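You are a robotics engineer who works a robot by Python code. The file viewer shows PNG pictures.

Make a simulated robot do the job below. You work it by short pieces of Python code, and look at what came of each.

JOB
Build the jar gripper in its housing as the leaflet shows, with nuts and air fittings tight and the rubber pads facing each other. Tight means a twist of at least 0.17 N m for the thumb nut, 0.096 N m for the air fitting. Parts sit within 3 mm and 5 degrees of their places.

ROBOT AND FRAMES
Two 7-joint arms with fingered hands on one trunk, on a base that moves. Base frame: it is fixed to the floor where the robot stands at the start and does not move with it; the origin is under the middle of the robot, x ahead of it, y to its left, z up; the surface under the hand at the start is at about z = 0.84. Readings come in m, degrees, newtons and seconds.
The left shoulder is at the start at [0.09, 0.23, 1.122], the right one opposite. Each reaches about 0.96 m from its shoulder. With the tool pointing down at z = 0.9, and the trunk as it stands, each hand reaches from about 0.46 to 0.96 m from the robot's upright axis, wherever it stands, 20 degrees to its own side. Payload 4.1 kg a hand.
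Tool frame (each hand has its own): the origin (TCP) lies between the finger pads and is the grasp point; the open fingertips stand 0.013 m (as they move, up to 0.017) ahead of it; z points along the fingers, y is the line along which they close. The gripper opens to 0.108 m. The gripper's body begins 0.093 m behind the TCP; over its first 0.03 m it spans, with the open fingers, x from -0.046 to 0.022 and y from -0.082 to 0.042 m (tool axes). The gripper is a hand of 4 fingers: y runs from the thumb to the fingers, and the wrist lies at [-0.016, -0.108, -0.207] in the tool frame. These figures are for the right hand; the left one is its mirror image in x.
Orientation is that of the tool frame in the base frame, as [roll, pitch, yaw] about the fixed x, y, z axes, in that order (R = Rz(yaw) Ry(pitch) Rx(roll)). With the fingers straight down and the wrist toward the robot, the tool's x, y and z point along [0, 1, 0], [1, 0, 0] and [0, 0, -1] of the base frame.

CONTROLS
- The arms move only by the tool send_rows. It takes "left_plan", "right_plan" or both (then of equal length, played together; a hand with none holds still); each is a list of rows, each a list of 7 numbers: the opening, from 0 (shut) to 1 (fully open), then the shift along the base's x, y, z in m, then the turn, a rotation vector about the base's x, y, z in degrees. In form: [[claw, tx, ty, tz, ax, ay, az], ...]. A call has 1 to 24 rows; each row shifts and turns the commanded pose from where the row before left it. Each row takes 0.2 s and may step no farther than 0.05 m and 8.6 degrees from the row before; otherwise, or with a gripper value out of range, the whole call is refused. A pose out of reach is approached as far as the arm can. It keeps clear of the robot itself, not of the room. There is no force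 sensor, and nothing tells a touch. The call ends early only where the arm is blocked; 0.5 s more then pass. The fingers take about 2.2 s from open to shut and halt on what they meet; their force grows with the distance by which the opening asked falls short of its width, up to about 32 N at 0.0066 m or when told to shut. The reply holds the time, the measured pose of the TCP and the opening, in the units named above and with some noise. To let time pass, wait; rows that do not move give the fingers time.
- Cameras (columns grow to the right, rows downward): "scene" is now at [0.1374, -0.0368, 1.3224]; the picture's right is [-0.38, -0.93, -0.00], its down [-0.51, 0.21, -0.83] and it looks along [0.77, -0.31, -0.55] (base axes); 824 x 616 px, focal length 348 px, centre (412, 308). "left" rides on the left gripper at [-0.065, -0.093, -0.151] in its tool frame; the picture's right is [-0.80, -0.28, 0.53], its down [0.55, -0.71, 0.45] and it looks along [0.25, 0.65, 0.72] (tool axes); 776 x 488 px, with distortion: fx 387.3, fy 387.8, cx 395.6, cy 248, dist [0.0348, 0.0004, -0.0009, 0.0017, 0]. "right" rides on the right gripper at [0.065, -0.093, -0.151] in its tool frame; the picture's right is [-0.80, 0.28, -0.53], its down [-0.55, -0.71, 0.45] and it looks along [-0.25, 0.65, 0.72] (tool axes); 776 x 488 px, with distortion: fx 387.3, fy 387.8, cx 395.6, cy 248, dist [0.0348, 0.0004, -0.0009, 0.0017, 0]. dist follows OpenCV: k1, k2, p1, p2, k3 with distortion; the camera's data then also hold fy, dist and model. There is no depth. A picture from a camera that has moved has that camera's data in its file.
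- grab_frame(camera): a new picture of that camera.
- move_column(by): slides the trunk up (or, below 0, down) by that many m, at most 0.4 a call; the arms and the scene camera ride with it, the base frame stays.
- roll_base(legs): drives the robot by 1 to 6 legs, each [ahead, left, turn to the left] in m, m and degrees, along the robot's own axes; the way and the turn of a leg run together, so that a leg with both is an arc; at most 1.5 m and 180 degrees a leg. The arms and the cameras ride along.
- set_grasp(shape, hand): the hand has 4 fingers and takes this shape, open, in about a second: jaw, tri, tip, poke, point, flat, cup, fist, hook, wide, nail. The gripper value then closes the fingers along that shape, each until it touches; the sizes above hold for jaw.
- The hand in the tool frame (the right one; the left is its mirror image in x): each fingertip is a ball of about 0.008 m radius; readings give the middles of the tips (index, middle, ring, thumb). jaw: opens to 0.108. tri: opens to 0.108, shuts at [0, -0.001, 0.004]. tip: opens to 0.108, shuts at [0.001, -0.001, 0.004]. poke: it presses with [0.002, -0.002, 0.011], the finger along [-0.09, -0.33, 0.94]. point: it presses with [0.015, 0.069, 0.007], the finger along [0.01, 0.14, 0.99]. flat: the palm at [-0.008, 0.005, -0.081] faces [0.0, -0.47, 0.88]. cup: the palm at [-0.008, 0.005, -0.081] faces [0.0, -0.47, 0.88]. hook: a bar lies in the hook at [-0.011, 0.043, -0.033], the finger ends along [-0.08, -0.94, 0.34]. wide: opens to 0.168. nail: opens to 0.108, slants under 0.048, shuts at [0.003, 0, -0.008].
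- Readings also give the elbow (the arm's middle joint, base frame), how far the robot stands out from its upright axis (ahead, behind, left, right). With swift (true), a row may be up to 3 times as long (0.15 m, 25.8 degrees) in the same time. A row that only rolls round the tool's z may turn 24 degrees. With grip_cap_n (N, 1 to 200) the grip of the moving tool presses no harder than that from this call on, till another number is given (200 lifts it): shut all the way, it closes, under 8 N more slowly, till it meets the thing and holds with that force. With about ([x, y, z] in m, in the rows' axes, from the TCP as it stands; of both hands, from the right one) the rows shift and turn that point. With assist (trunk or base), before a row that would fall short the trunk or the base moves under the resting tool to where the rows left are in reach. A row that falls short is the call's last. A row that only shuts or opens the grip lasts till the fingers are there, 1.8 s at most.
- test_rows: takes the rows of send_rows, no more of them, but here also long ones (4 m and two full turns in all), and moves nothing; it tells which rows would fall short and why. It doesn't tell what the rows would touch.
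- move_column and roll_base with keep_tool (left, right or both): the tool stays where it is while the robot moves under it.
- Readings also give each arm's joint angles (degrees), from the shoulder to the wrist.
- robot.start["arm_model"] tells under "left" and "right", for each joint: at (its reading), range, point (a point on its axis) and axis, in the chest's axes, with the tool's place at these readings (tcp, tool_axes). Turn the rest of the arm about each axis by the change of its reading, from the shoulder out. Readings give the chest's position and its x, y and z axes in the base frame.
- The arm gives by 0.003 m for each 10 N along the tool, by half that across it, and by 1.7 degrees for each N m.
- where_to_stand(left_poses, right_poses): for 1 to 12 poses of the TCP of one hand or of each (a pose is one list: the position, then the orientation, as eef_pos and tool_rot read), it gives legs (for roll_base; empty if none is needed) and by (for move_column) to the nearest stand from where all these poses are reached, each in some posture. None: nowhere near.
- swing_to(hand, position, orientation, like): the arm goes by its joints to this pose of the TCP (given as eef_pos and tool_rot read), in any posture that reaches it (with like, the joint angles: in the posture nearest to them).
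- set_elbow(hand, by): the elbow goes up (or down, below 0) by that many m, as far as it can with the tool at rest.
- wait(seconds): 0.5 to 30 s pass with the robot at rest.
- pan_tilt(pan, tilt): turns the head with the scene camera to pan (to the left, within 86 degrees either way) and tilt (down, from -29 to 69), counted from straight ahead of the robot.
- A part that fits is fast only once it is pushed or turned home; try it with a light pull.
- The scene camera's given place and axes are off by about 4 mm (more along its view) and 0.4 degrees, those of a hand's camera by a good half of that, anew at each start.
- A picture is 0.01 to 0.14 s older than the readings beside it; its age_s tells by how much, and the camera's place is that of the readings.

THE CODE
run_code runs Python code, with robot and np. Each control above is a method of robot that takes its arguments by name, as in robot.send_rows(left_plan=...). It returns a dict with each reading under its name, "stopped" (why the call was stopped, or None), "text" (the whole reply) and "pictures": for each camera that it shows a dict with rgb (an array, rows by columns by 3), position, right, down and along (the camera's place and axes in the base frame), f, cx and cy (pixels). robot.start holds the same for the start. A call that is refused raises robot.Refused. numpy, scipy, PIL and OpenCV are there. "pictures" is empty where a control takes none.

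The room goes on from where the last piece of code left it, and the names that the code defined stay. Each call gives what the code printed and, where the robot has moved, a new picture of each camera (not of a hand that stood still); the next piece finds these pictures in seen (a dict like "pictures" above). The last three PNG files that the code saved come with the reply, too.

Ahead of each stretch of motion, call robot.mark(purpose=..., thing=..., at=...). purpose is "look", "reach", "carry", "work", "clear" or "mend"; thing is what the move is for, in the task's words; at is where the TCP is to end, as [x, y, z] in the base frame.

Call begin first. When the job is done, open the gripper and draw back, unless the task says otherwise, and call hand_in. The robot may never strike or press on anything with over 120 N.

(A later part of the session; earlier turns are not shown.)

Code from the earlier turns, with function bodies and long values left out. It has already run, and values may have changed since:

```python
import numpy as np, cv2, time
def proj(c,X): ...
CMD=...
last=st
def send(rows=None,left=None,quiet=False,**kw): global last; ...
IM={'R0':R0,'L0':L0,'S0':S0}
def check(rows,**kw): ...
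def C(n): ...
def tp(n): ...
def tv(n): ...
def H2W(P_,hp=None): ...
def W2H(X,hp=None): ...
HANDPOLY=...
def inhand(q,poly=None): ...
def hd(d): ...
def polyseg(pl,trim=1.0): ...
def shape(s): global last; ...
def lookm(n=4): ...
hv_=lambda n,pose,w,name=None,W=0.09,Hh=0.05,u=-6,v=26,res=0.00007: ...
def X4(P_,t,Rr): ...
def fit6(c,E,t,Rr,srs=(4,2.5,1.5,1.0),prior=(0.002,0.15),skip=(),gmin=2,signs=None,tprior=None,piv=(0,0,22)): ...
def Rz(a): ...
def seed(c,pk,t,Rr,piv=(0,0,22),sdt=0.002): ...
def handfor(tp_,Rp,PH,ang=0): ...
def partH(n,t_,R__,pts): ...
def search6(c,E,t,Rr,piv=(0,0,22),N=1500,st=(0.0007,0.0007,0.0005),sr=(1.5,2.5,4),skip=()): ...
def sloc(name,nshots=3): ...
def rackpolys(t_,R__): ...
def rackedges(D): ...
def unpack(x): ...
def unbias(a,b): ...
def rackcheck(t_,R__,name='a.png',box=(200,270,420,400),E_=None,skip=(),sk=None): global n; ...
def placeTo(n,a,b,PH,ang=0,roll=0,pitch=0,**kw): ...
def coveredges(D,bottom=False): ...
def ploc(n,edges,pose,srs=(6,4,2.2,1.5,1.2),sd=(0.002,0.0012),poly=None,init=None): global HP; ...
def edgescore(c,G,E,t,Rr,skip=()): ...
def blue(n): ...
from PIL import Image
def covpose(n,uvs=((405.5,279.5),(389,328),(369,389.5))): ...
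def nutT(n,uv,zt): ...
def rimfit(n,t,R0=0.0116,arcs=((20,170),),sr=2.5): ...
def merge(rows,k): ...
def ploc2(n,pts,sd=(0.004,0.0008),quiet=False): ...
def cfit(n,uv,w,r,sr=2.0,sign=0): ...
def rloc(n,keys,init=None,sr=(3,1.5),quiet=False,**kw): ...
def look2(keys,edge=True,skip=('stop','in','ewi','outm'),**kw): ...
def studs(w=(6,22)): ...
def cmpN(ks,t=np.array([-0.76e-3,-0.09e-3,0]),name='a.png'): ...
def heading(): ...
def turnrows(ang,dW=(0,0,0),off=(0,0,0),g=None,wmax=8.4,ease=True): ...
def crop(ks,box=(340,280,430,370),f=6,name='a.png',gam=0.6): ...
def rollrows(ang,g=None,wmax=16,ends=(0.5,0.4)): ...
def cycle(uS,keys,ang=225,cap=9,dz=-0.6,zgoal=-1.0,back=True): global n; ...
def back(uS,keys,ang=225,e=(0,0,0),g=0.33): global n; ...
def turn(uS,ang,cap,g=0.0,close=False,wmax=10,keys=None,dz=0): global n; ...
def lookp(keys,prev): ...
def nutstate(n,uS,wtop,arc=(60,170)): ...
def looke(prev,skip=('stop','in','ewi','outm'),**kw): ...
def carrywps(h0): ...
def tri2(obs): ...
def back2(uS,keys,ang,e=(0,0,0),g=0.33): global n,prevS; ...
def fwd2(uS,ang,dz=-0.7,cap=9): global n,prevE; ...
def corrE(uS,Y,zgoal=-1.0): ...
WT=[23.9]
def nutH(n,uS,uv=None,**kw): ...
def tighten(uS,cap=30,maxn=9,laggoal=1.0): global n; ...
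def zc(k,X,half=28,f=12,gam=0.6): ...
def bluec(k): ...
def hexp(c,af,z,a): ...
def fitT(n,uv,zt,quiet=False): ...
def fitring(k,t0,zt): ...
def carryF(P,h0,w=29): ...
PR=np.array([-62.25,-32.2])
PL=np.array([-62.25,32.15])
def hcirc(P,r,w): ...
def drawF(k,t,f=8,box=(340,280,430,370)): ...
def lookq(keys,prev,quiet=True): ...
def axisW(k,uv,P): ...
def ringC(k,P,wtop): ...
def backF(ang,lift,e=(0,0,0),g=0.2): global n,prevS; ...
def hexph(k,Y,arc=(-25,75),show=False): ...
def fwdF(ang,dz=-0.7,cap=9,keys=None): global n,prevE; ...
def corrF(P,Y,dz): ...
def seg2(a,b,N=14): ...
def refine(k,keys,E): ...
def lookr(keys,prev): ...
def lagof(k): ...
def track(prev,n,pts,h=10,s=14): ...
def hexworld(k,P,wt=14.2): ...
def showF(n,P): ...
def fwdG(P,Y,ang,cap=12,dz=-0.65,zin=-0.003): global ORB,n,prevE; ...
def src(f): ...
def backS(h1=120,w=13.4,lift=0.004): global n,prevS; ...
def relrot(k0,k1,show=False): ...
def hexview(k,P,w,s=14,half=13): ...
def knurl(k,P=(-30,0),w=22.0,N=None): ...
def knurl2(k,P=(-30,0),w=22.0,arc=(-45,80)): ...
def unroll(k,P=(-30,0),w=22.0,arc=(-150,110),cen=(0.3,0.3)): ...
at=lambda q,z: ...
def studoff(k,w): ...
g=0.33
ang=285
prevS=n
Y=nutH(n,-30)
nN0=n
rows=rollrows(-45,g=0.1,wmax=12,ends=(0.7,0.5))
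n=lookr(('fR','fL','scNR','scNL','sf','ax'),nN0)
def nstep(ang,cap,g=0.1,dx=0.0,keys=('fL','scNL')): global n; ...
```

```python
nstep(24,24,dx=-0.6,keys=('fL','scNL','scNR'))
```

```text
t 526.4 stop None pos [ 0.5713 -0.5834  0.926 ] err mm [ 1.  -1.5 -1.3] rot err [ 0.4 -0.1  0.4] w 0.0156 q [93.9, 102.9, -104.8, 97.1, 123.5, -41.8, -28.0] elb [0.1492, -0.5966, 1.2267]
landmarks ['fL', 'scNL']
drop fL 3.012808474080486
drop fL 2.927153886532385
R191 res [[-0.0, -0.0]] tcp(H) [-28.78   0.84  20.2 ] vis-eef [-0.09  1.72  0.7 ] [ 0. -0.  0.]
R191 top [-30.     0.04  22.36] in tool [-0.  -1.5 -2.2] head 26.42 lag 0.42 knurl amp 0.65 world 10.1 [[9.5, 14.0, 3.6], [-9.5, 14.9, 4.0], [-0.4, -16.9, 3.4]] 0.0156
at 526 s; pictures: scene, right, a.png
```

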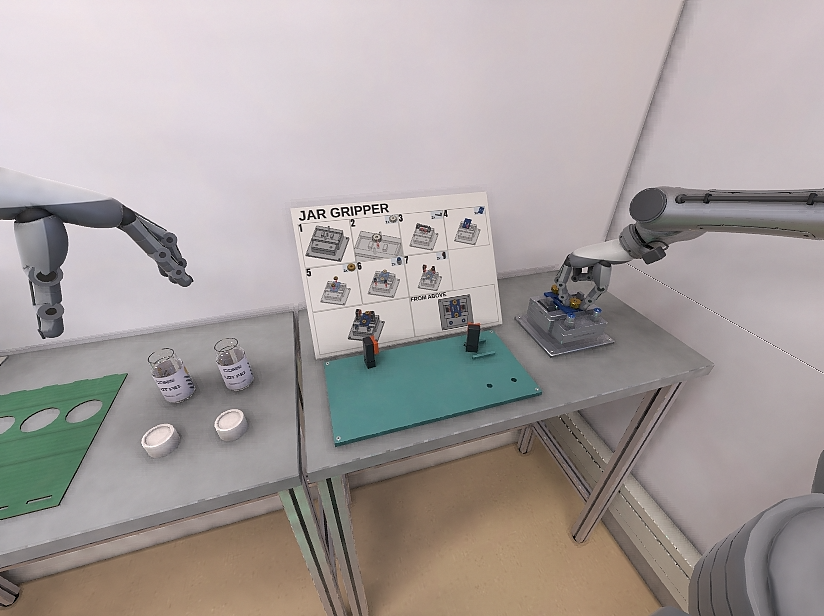

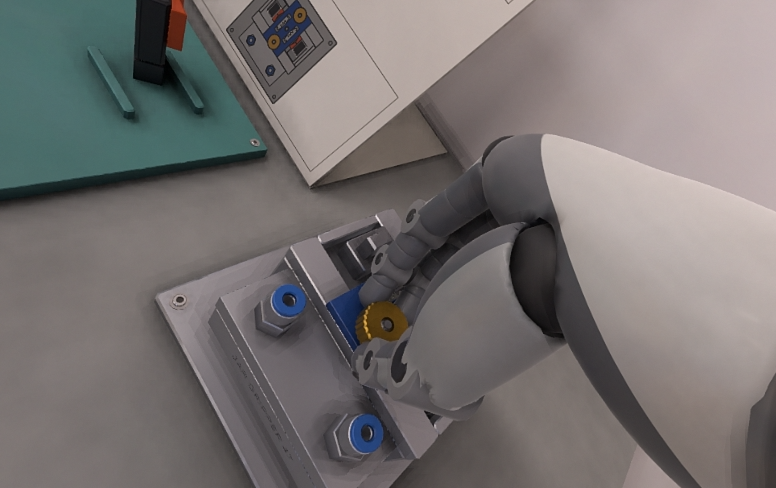

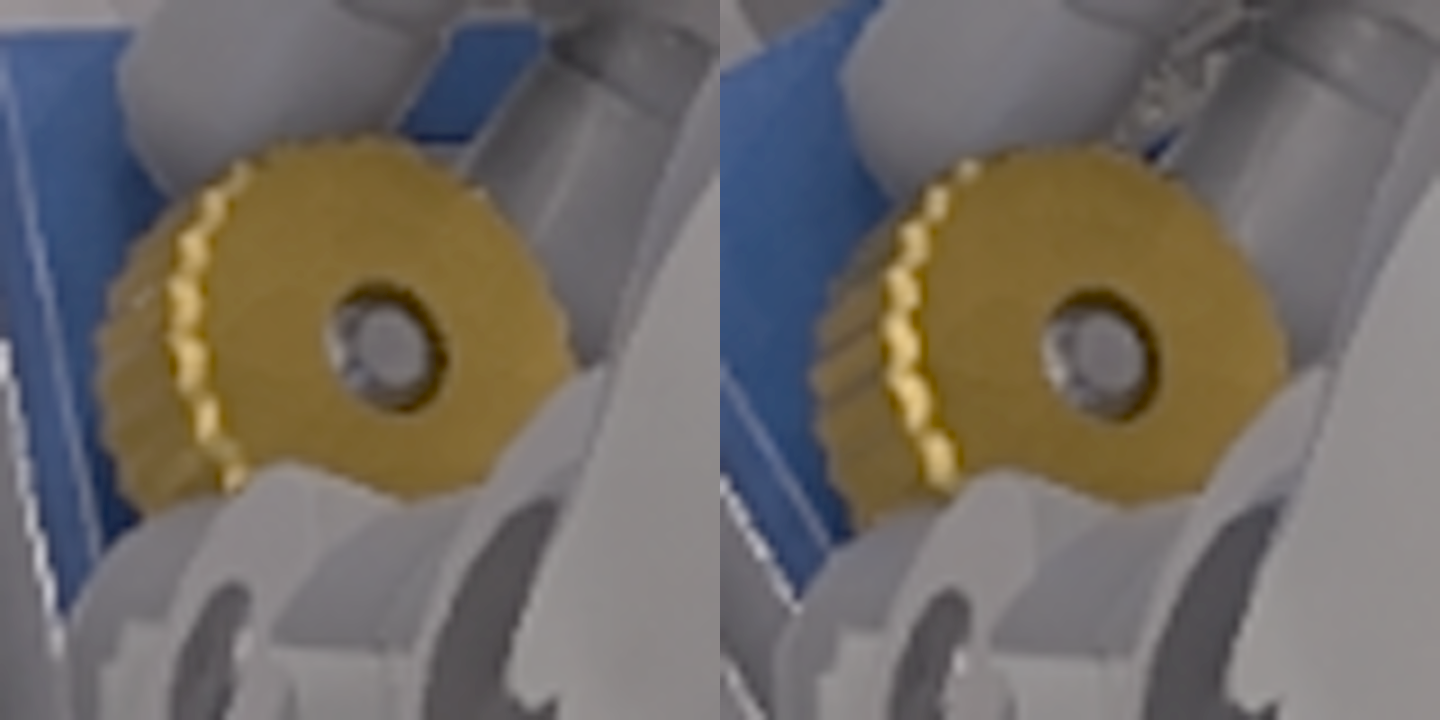

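```python
nstep(8,30,g=0.0,dx=-0.3,keys=('scNL',))
nA=n
nstep(8,30,g=0.0,dx=-0.3,keys=('scNL',))
crop(['R191',nA,n],box=(345,285,425,365),f=7)
```

```text
t 527.1 stop None pos [ 0.5723 -0.5832  0.926 ] err mm [ 1.9 -1.  -1.3] rot err [ 0.3 -0.1  0.5] w 0.0143 q [94.5, 104.4, -106.3, 101.8, 112.9, -37.8, -12.5] elb [0.143, -0.5989, 1.2225]
landmarks ['scNL']
R192 res [[-0.0, -0.0]] tcp(H) [-28.5    0.67  20.82] vis-eef [-0.83  1.32  1.32] [ 0. -0.  0.]
R192 top [-30.     0.03  22.88] in tool [ 0.  -1.6 -2.1] head 18.6 lag 0.6 knurl amp 0.62 world 4.9 [[10.4, 13.0, 2.8], [-8.6, 14.8, 3.7], [-0.4, -16.9, 3.4]] 0.0143
t 527.8 stop None pos [ 0.5724 -0.5831  0.9262] err mm [ 1.9 -0.7 -1.1] rot err [ 0.5 -0.   0.5] w 0.0129 q [94.4, 105.5, -107.3, 105.6, 101.7, -35.7, 4.0] elb [0.1325, -0.5974, 1.2241]
landmarks ['scNL']
R193 res [[-0.0, -0.0]] tcp(H) [-28.44   0.86  20.83] vis-eef [-0.85  1.41  1.13] [ 0. -0.  0.]
R193 top [-29.99   0.02  22.83] in tool [-0.4 -1.7 -2. ] head 10.66 lag 0.66 knurl amp 0.57 world 10.7 [[9.6, 12.7, 2.8], [-8.2, 13.3, 4.2], [0.3, -17.9, 3.6]] 0.0129
at 528 s; pictures: scene, right, a.png
```

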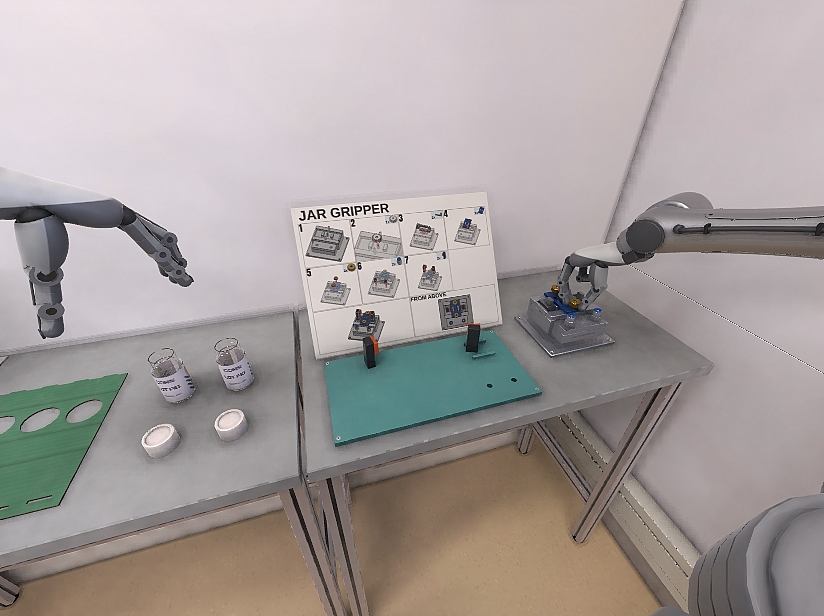

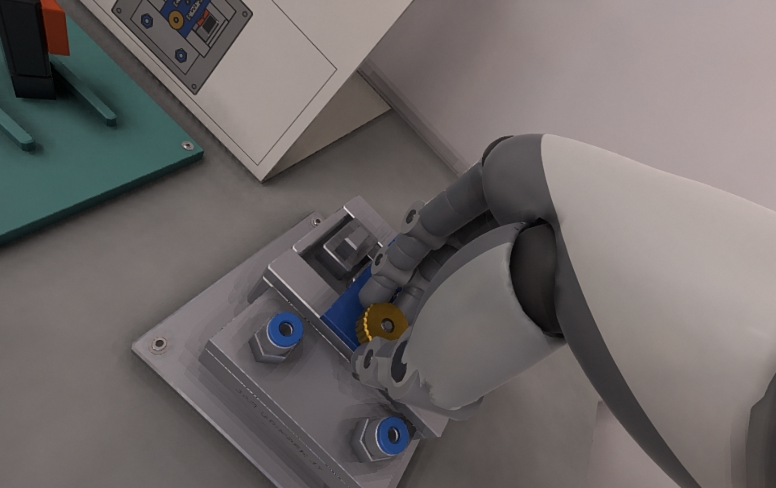

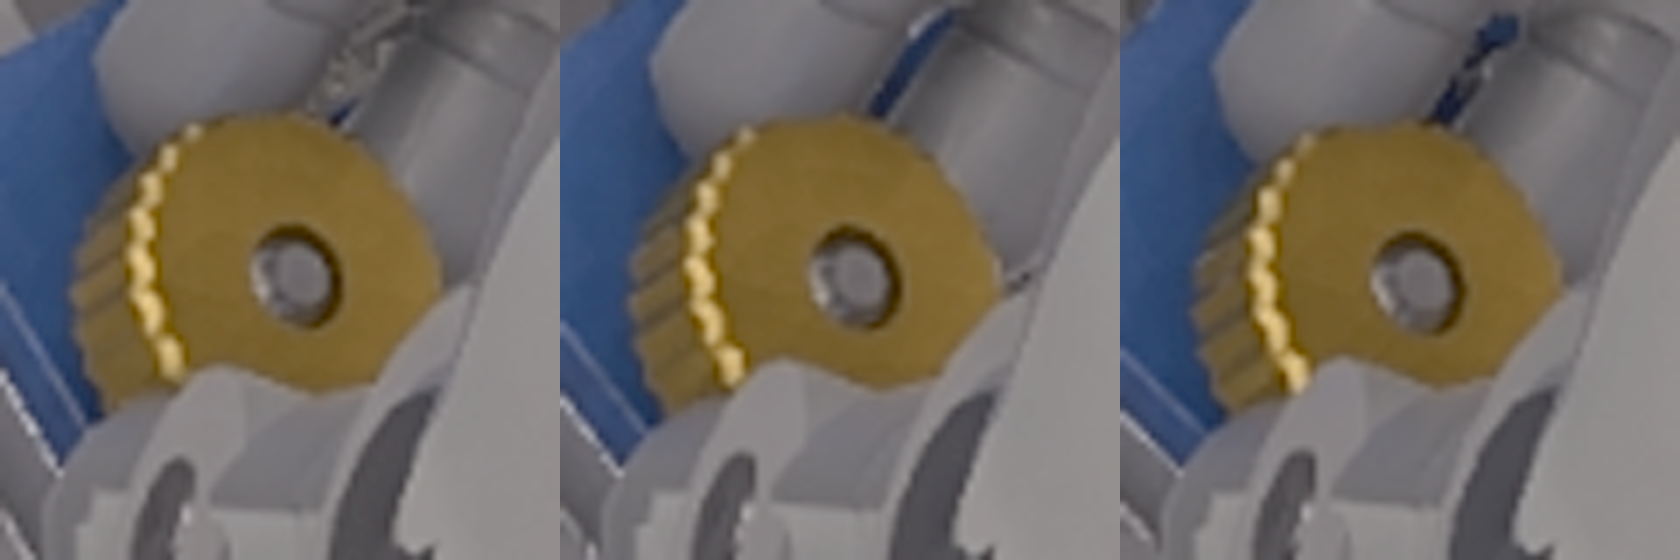

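```python
n0=n
nstep(8,30,g=0.0,dx=-0.3,keys=('scNL','scFL'))
nA=n
if lagof(n)<1.0: nstep(8,30,g=0.0,dx=-0.4,keys=('scNL','scFL'))
crop([n0,nA,n],box=(345,285,425,365),f=7)
```

```text
t 528.5 stop None pos [ 0.5716 -0.5809  0.9268] err mm [ 1.   1.8 -0.5] rot err [ 0.5 -0.3  0.1] w 0.013 q [93.6, 106.4, -108.0, 109.6, 87.9, -35.0, 23.2] elb [0.124, -0.6024, 1.2172]
landmarks ['scNL', 'scFL']
R194 res [[-0.16, -0.15], [0.24, 0.22]] tcp(H) [-28.45   3.5   20.67] vis-eef [0.18 1.84 0.37] [-0.01  0.01  0.02]
R194 top [-30.03  -0.06  22.58] in tool [-3.3 -2.  -1.9] head 2.19 lag 0.19 knurl amp 0.51 world 10.8 [[8.7, 10.5, 2.9], [-11.3, 14.5, 3.7], [-0.3, -17.4, 3.2]] 0.013
t 529.3 stop None pos [ 0.5728 -0.5813  0.9256] err mm [ 2.2  1.8 -1.7] rot err [ 0.4 -0.2  0.3] w 0.0112 q [92.5, 106.5, -108.0, 111.8, 77.5, -36.9, 38.6] elb [0.1284, -0.601, 1.2187]
landmarks ['scNL', 'scFL']
R195 res [[-0.19, -0.14], [0.28, 0.19]] tcp(H) [-27.63   2.72  20.91] vis-eef [-0.27  1.39  1.81] [-0.01  0.01  0.02]
R195 top [-30.05  -0.07  22.82] in tool [-2.8 -2.4 -1.9] head -5.53 lag 0.47 knurl amp 0.63 world 11.0 [[9.7, 9.7, 3.1], [-3.6, 14.3, 4.6], [-0.1, -18.7, 3.4]] 0.0112
at 529 s; pictures: scene, right, a.png
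```

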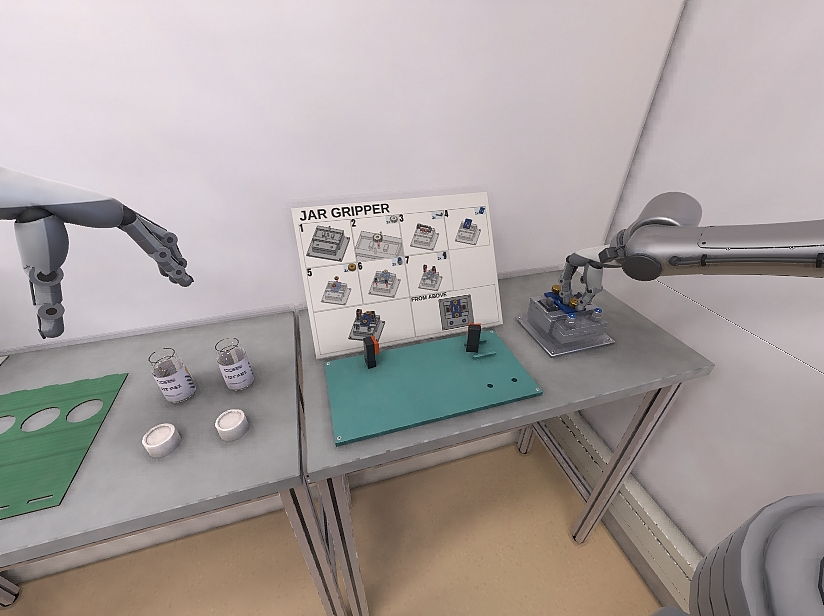

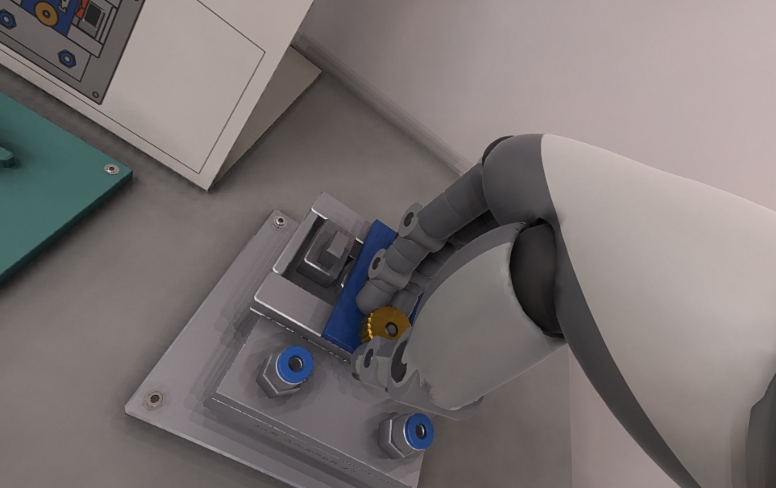

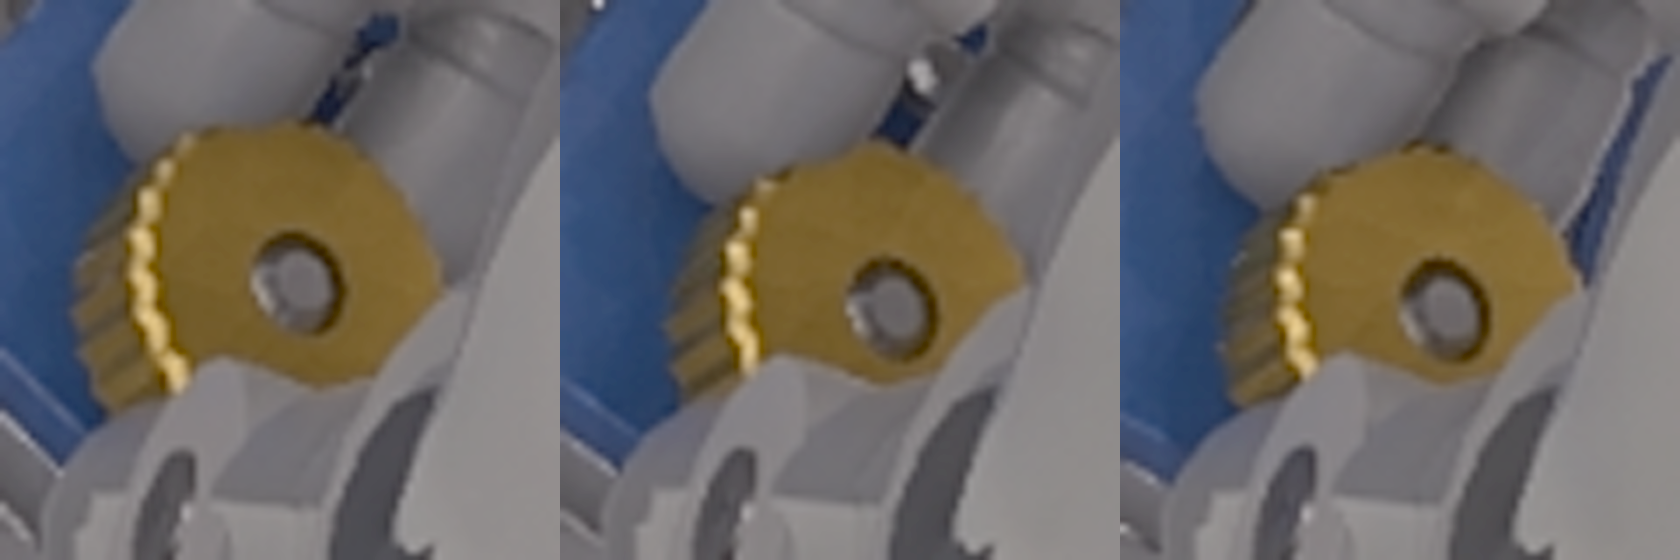

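```python
robot.mark(purpose='clear',thing='thumb nut',at=[float(x) for x in CMD['right']['p']])
n0=n
send([[0.35,0,0,0,0,0,0]],grip_cap_n=30)
n=lookq(('scNL','scFL'),n0); nutstate(n,-30,21.8); relrot(n0,n)
print(last['right_fingertips'])
relrot('R193','R193')
for k in ['R189','R190','R191','R192','R193','R194','R195',n]:
    print(k,round(lagof(k),2),'reported cam',round(np.degrees(np.arctan2(tp(k)[1][1,1],tp(k)[1][0,1]))-np.degrees(np.arctan2(IM[k]['cmd']['R'][1,1],IM[k]['cmd']['R'][0,1])),2))
for k in ['R97','R98','R99','R100','R101','R102','R103','R104','R105','R106']:
    try: nutstate(k,-30,22.1)
    except Exception as e: print(k,e)
```

```text
t 531.0 stop None pos [ 0.5738 -0.5852  0.9262] err mm [ 3.2 -2.1 -1.1] rot err [ 0.2 -0.  -0. ] w 0.0388 q [92.5, 106.5, -107.9, 111.4, 77.7, -37.1, 38.5] elb [0.1284, -0.601, 1.2187]
R196 top [-29.94   0.08  23.12] in tool [ 1.6 -3.1 -2.2] head -5.96 lag 0.04 knurl amp 0.96 world 11.7 [[9.0, 26.3, 3.8], [-9.3, 26.9, 3.9], [-1.6, -26.7, 3.2]] 0.0388
R195 R196 n 42 shift tool mm [-4.65  0.87  0.73] turn base deg [ 0.001  0.049 -0.409] med res 0.079
[[0.009, 0.0263, 0.0038], [-0.0093, 0.0269, 0.0039], [-0.0271, -0.0084, -0.0599], [-0.0016, -0.0267, 0.0032]]
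R193 R193 n 87 shift tool mm [ 0. -0.  0.] turn base deg [-0. -0. -0.] med res 0.0
R189 0.19 reported cam 0.2
R190 -0.07 reported cam -0.04
R191 0.42 reported cam 0.42
R192 0.6 reported cam 0.6
R193 0.66 reported cam 0.66
R194 0.19 reported cam 0.22
R195 0.47 reported cam 0.5
R196 0.04 reported cam 0.05
R97 top [-31.16   0.05  22.17] in tool [ 0.5  1.5 -1.1] head 115.64 lag 121.64 knurl amp 0.79 world 7.5 [[9.0, 26.3, 3.8], [-9.3, 26.9, 3.9], [-1.6, -26.7, 3.2]] 0.0388
R98 top [-29.95   0.06  22.06] in tool [ 0.2 -1.1 -1.4] head -14.74 lag -8.74 knurl amp 0.69 world 4.0 [[9.0, 26.3, 3.8], [-9.3, 26.9, 3.9], [-1.6, -26.7, 3.2]] 0.0388
R99 top [-29.89   0.06  22.28] in tool [ 0.2 -0.5 -1.2] head -31.38 lag -25.38 knurl amp 0.38 world 5.2 [[9.0, 26.3, 3.8], [-9.3, 26.9, 3.9], [-1.6, -26.7, 3.2]] 0.0388
R100 top [-29.91   0.04  22.39] in tool [ 0.6 -0.4 -1. ] head -39.24 lag -33.24 knurl amp 0.33 world 1.1 [[9.0, 26.3, 3.8], [-9.3, 26.9, 3.9], [-1.6, -26.7, 3.2]] 0.0388
R101 top [-29.79   0.06  22.28] in tool [ 0.1  0.  -0.8] head -47.2 lag -41.2 knurl amp 0.48 world 8.6 [[9.0, 26.3, 3.8], [-9.3, 26.9, 3.9], [-1.6, -26.7, 3.2]] 0.0388
R102 top [-29.9    0.01  22.45] in tool [-0.7  0.5 -0.5] head -55.13 lag -49.13 knurl amp 0.42 world 3.7 [[9.0, 26.3, 3.8], [-9.3, 26.9, 3.9], [-1.6, -26.7, 3.2]] 0.0388
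R103 top [-29.81  -0.01  22.32] in tool [-3.4  0.5 -0.6] head -63.22 lag -57.22 knurl amp 0.29 world 4.0 [[9.0, 26.3, 3.8], [-9.3, 26.9, 3.9], [-1.6, -26.7, 3.2]] 0.0388
R104 top [-29.88  -0.02  22.04] in tool [-1.9 -0.1 -0.5] head -71.47 lag -65.47 knurl amp 0.34 world 4.8 [[9.0, 26.3, 3.8], [-9.3, 26.9, 3.9], [-1.6, -26.7, 3.2]] 0.0388
R105 top [-29.83  -0.05  22.09] in tool [-0.9  0.3 -0.4] head -79.32 lag -73.32 knurl amp 0.3 world 3.2 [[9.0, 26.3, 3.8], [-9.3, 26.9, 3.9], [-1.6, -26.7, 3.2]] 0.0388
R106 top [-29.97  -0.01  22.06] in tool [ 1.8 -1.9 -0.5] head -79.74 lag -73.74 knurl amp 0.94 world 4.5 [[9.0, 26.3, 3.8], [-9.3, 26.9, 3.9], [-1.6, -26.7, 3.2]] 0.0388
at 531 s; pictures: scene, right
```

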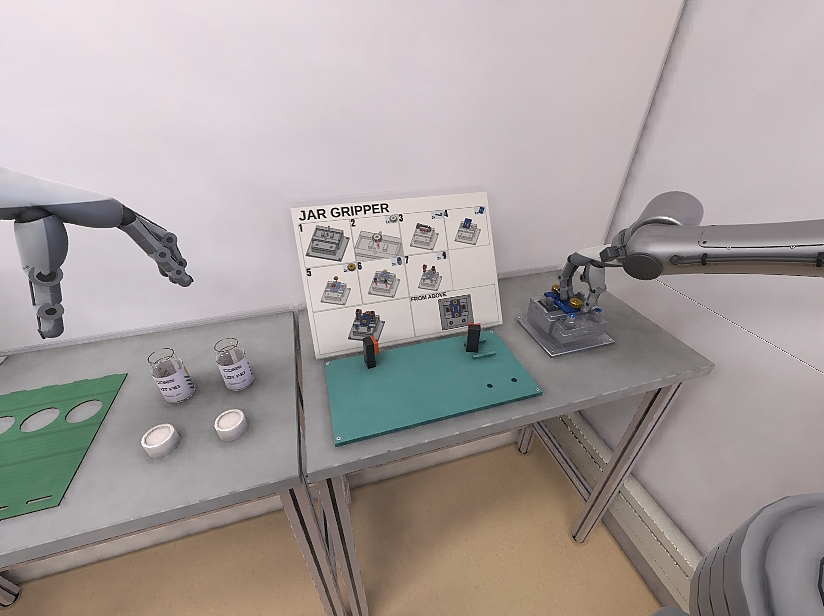

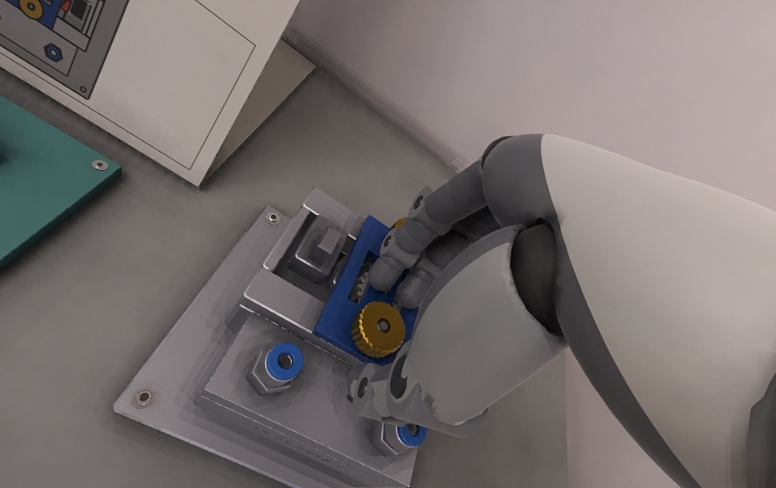

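```python
a=np.hstack([hexview(k,PR,0.0) for k in ['R181','R182','R187','R190','R195']])
b=np.hstack([hexview(k,PL,0.0) for k in ['R169','R185','R190','R195','R196']])
Image.fromarray(np.vstack([a,b])).save('a.png')
ks=[k for k in ['R90','R96','R105','R106','R131','R150','R153','R169','R183','R185','R186']]
Image.fromarray(np.vstack([unroll(k,P=(30,0),arc=(-180,120),cen=(0,0)) for k in ks])).save('b.png')
Image.fromarray(np.hstack([hexview(k,(30,0),22.0,s=10,half=15) for k in ['R96','R186','R106','R185','R131','R169']])).save('c.png')
```

```text
at 531 s; pictures: a.png, b.png, c.png
```

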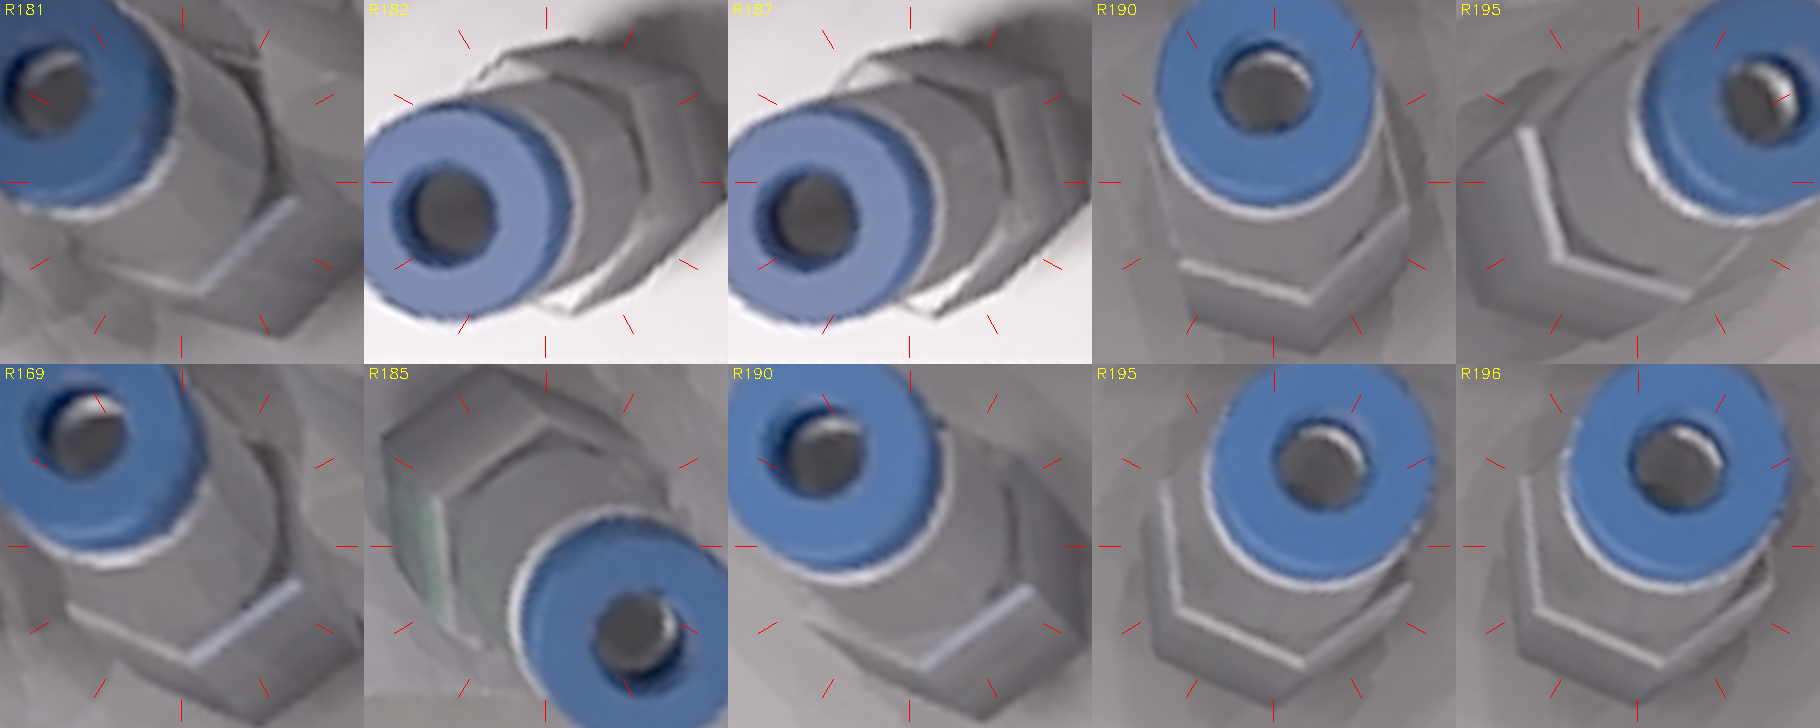

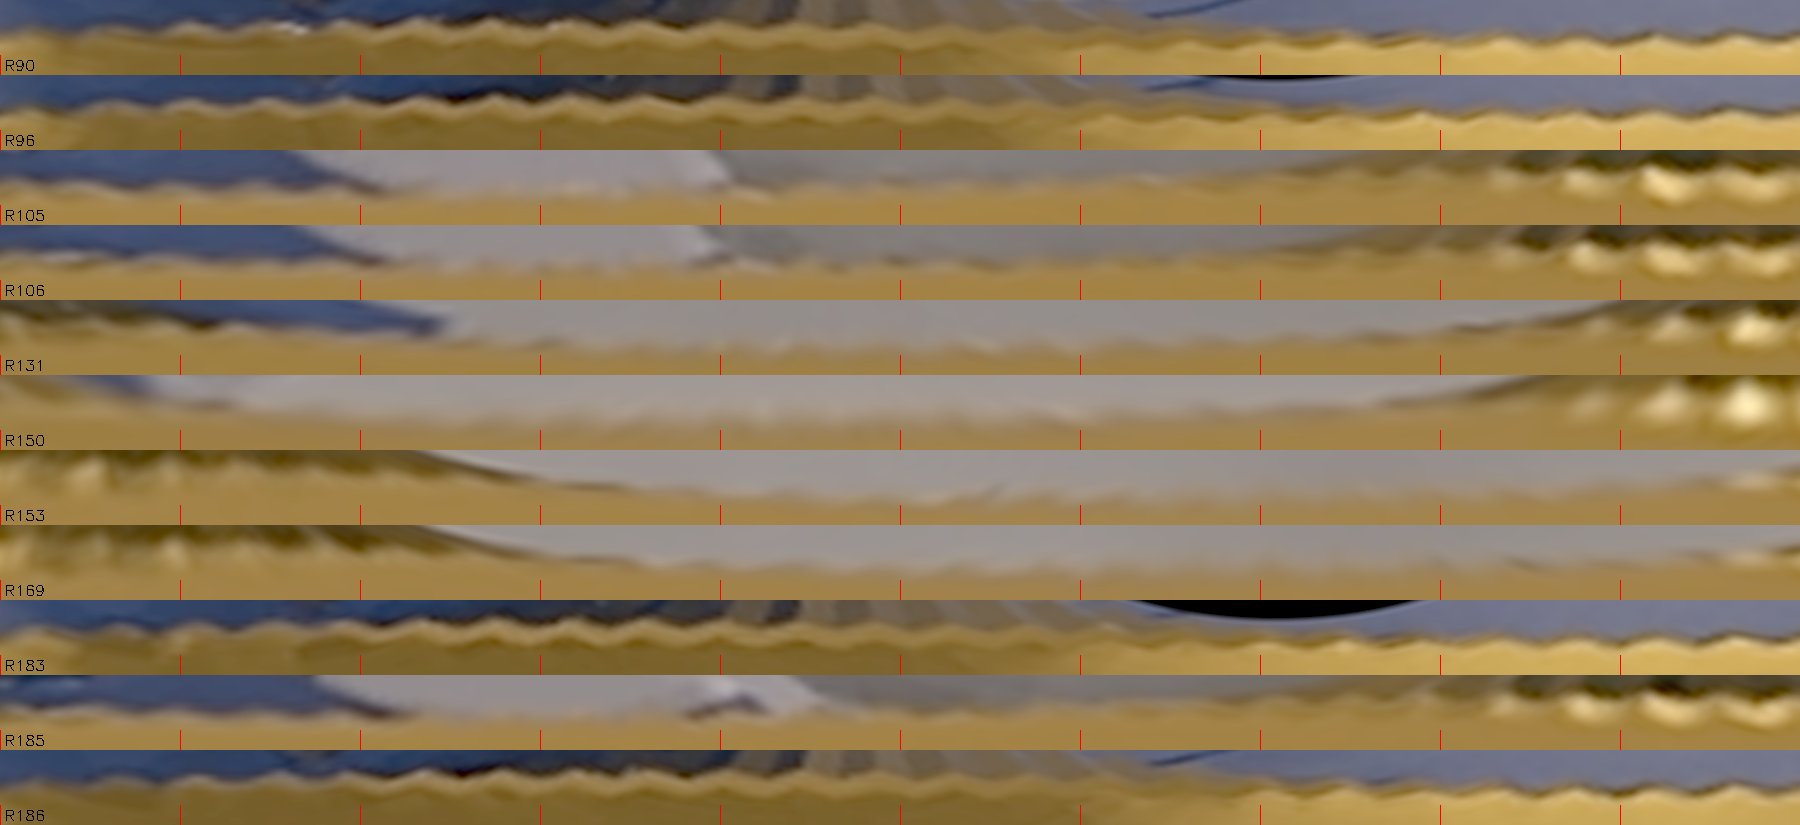

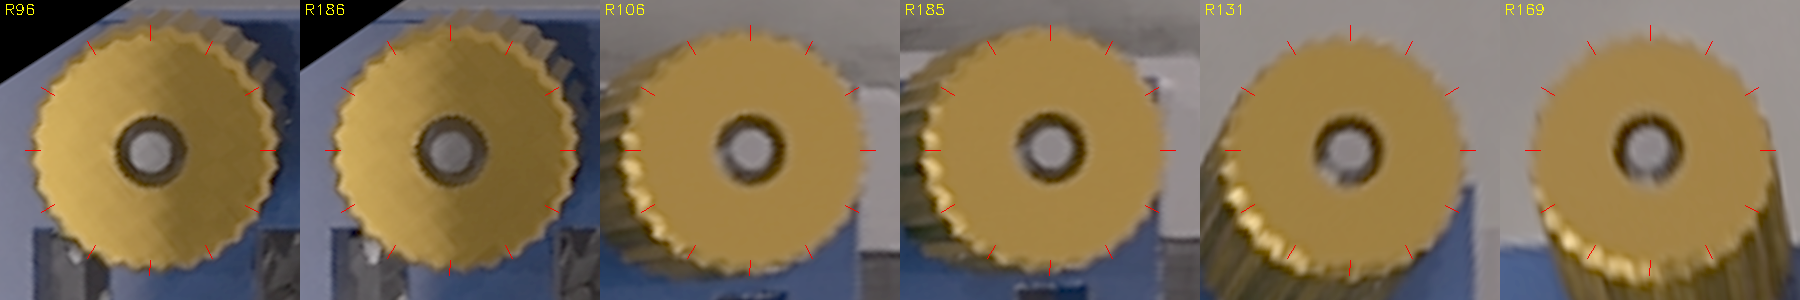

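```python
def zz(k,box,f,gam=0.6):
    o=cv2.resize(IM[k]['rgb'][box[1]:box[3],box[0]:box[2]],None,fx=f,fy=f,interpolation=cv2.INTER_CUBIC); o=np.ascontiguousarray((255*(o/255.)**gam).astype(np.uint8))
    for x in range((box[0]//10+1)*10,box[2],10): cv2.line(o,(int((x-box[0]+.5)*f),0),(int((x-box[0]+.5)*f),6),(255,255,0),1); (x%20==0) and cv2.putText(o,str(x),(int((x-box[0])*f)-10,18),0,0.4,(255,255,0),1)
    for y in range((box[1]//10+1)*10,box[3],10): cv2.line(o,(0,int((y-box[1]+.5)*f)),(6,int((y-box[1]+.5)*f)),(255,255,0),1); (y%20==0) and cv2.putText(o,str(y),(8,int((y-box[1])*f)+8),0,0.4,(255,255,0),1)
    cv2.putText(o,k,(o.shape[1]-50,o.shape[0]-6),0,0.5,(255,255,0),1); return o
def around(k,X,half=60,f=5,gam=0.55):
    q=proj(C(k),np.array(X)[None])[0]; x0=int(np.clip(q[0]-half,0,776-2*half)); y0=int(np.clip(q[1]-half,0,488-2*half)); return zz(k,(x0,y0,x0+2*half,y0+2*half),f,gam)
J1=np.array([0.627,-0.146,0.88]); J2=np.array([0.592,-0.355,0.88])
def vis(X,lim=0.45):
    out=[]
    for k in IM:
        if k[0]=='R' and k[1:].isdigit():
            c=C(k); q=proj(c,np.array([X+[0,0,0.03],X-[0,0,0.03]])); d=X-c['position']
            if d@c['along']>0.05 and (q[:,0]>10).all() and (q[:,0]<766).all() and (q[:,1]>5).all() and (q[:,1]<483).all() and not inhand(q,HANDPOLY).any() and np.linalg.norm(d)<lim:
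                out.append((k,round(float(np.linalg.norm(d)),3),round(float(np.degrees(np.arctan2(-d[1],-d[0])))),round(float(np.degrees(np.arcsin(-d[2]/np.linalg.norm(d)))))))
    return out
print(vis(J1,0.33)); print(vis(J2,0.33))
Image.fromarray(np.hstack([zz('R189',(420,0,620,200),4,0.8),zz('R160',(290,0,490,200),4,0.8)])).save('a.png')
```

```text
[('R2', 0.239, 168, 64), ('R3', 0.168, 170, 53), ('R4', 0.17, 170, 54), ('R5', 0.168, 170, 53), ('R24', 0.211, 170, 60), ('R26', 0.221, 172, 62), ('R36', 0.195, 108, 55), ('R37', 0.175, 103, 49), ('R38', 0.173, 102, 49), ('R39', 0.186, 104, 53), ('R40', 0.186, 104, 53), ('R41', 0.176, 105, 49)]
[('R2', 0.322, 106, 42), ('R24', 0.3, 107, 37), ('R25', 0.278, 107, 31), ('R26', 0.304, 107, 40), ('R27', 0.284, 98, 40), ('R28', 0.252, 96, 35), ('R29', 0.282, 94, 44), ('R51', 0.185, 76, 60), ('R52', 0.165, 74, 55), ('R107', 0.266, 176, 39), ('R108', 0.253, 176, 35), ('R109', 0.273, 176, 40), ('R154', 0.309, -131, 37), ('R157', 0.314, -129, 37), ('R160', 0.314, -130, 37), ('R163', 0.328, -125, 35), ('R164', 0.314, -129, 37), ('R165', 0.313, -129, 37)]
at 531 s; pictures: a.png
```

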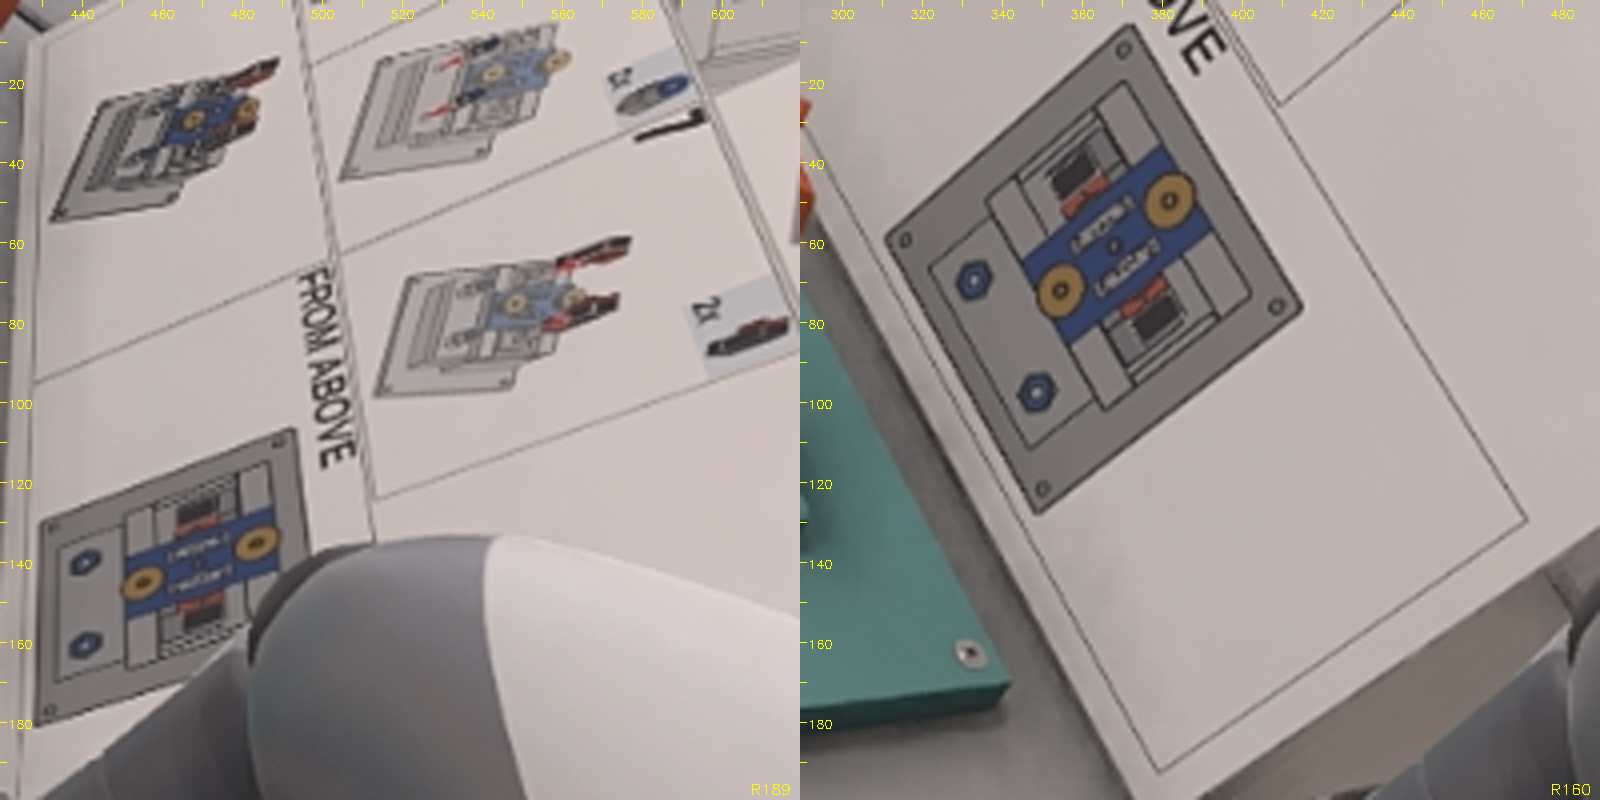

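```python
Image.fromarray(np.vstack([np.hstack([around(k,J1,80,3.75,0.5) for k in ['R3','R38','R40']]),np.hstack([around(k,J1,80,3.75,0.5) for k in ['R24','R36','R83']])])).save('a.png')
Image.fromarray(np.vstack([np.hstack([around(k,J2,80,3.75,0.5) for k in ['R51','R52','R108']]),np.hstack([around(k,J2,60,5,0.5) for k in ['R160','R189','R28']])])).save('b.png')
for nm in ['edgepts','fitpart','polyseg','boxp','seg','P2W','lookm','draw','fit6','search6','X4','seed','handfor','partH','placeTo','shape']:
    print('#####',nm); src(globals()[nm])
```

```text
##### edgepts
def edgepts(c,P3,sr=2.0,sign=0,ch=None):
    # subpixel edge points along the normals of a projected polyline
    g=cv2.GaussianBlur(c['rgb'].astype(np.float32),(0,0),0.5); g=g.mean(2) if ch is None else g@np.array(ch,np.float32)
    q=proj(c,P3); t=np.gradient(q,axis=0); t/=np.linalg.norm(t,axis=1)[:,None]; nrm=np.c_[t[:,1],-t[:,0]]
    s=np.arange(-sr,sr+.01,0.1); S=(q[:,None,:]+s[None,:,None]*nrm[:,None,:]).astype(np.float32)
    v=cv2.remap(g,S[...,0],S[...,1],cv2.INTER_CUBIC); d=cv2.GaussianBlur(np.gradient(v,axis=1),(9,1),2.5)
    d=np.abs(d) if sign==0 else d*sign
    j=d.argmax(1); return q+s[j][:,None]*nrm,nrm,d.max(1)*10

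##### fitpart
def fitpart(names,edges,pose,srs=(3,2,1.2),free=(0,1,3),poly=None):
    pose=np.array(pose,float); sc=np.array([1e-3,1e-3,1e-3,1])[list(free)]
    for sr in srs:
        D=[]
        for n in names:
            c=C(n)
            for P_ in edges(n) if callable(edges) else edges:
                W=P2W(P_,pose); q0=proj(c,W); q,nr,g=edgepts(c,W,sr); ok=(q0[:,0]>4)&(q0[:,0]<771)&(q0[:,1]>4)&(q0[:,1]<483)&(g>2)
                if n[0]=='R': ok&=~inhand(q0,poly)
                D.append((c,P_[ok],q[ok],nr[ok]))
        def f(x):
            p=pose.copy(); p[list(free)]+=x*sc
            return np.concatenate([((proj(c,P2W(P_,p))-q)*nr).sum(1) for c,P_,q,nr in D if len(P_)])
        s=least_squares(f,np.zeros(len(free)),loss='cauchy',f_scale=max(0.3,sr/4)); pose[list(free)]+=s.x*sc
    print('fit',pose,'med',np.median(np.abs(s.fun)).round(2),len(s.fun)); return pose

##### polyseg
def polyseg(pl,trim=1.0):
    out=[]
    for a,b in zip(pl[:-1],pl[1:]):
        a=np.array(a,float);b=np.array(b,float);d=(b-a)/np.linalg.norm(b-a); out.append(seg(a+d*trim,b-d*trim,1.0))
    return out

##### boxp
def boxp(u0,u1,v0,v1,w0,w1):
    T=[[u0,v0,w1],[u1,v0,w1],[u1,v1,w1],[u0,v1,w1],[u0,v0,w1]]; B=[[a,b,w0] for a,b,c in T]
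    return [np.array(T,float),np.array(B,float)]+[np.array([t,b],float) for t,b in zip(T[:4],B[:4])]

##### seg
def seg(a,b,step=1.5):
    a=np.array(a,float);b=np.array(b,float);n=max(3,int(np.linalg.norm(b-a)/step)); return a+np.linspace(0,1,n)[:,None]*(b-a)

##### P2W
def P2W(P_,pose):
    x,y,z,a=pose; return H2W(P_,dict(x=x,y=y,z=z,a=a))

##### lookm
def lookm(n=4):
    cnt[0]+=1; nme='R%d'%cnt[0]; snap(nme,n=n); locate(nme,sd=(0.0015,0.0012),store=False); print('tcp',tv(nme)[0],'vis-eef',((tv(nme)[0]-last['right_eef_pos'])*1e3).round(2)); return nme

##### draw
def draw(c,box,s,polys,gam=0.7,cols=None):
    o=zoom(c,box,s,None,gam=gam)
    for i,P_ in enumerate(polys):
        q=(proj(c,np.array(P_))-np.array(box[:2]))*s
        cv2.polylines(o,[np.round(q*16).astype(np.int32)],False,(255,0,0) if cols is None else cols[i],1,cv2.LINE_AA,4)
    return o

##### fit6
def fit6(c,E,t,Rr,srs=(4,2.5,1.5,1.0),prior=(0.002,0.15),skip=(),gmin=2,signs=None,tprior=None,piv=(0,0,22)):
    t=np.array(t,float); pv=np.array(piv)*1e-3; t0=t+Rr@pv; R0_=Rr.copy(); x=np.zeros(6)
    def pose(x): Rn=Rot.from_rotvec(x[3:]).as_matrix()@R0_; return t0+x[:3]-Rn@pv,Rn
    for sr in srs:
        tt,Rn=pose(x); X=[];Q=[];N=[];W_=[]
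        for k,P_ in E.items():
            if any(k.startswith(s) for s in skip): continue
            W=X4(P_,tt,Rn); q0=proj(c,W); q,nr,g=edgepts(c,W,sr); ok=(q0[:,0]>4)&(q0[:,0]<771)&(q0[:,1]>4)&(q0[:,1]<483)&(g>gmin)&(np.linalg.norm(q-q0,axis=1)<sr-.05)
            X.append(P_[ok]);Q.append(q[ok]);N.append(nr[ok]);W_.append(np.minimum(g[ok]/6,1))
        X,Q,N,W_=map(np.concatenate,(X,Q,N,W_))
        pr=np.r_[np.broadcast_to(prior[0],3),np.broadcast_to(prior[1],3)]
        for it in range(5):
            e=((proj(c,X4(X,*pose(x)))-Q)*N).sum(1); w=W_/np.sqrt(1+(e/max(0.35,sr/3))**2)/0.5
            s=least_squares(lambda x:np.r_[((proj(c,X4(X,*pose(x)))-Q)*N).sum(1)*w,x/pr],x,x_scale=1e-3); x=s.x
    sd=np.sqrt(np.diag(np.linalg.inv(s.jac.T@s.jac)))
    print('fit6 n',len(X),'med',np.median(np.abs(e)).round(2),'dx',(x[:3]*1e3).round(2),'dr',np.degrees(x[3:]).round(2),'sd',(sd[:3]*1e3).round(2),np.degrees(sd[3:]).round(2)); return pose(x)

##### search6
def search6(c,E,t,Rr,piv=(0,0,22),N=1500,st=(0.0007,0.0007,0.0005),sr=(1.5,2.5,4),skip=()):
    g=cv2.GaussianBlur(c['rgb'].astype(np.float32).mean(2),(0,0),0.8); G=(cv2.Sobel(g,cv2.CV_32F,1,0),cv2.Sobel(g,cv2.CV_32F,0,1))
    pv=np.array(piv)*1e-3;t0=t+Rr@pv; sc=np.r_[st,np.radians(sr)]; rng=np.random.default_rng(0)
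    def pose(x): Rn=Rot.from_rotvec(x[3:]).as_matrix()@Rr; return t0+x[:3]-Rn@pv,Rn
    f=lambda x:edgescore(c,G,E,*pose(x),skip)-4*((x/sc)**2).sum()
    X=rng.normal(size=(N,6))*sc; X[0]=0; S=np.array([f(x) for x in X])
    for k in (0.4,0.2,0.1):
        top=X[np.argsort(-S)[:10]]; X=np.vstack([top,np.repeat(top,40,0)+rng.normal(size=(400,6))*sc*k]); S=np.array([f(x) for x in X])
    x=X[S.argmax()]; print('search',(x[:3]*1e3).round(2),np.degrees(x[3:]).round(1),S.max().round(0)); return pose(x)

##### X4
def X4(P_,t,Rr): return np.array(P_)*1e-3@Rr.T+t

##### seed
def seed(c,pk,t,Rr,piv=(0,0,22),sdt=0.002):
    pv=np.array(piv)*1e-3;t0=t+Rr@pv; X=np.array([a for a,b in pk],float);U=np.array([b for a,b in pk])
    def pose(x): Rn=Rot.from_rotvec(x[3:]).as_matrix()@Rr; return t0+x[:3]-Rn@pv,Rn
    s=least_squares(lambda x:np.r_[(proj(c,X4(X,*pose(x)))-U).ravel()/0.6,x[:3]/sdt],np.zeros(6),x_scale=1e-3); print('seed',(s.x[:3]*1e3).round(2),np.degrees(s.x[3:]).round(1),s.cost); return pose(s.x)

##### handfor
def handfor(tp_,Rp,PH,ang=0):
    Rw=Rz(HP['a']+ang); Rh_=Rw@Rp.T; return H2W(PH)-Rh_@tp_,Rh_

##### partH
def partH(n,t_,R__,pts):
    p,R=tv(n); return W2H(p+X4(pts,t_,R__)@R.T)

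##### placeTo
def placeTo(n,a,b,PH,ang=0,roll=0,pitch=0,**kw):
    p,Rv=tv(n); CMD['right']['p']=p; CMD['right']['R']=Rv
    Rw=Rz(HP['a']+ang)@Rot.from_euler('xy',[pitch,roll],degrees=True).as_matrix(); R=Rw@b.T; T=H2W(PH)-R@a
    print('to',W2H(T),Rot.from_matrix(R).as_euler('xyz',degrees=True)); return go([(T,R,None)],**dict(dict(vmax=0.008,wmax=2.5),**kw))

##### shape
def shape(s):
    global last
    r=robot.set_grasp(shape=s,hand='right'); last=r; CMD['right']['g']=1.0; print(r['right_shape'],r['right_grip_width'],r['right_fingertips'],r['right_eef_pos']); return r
at 531 s; pictures: a.png, b.png
```

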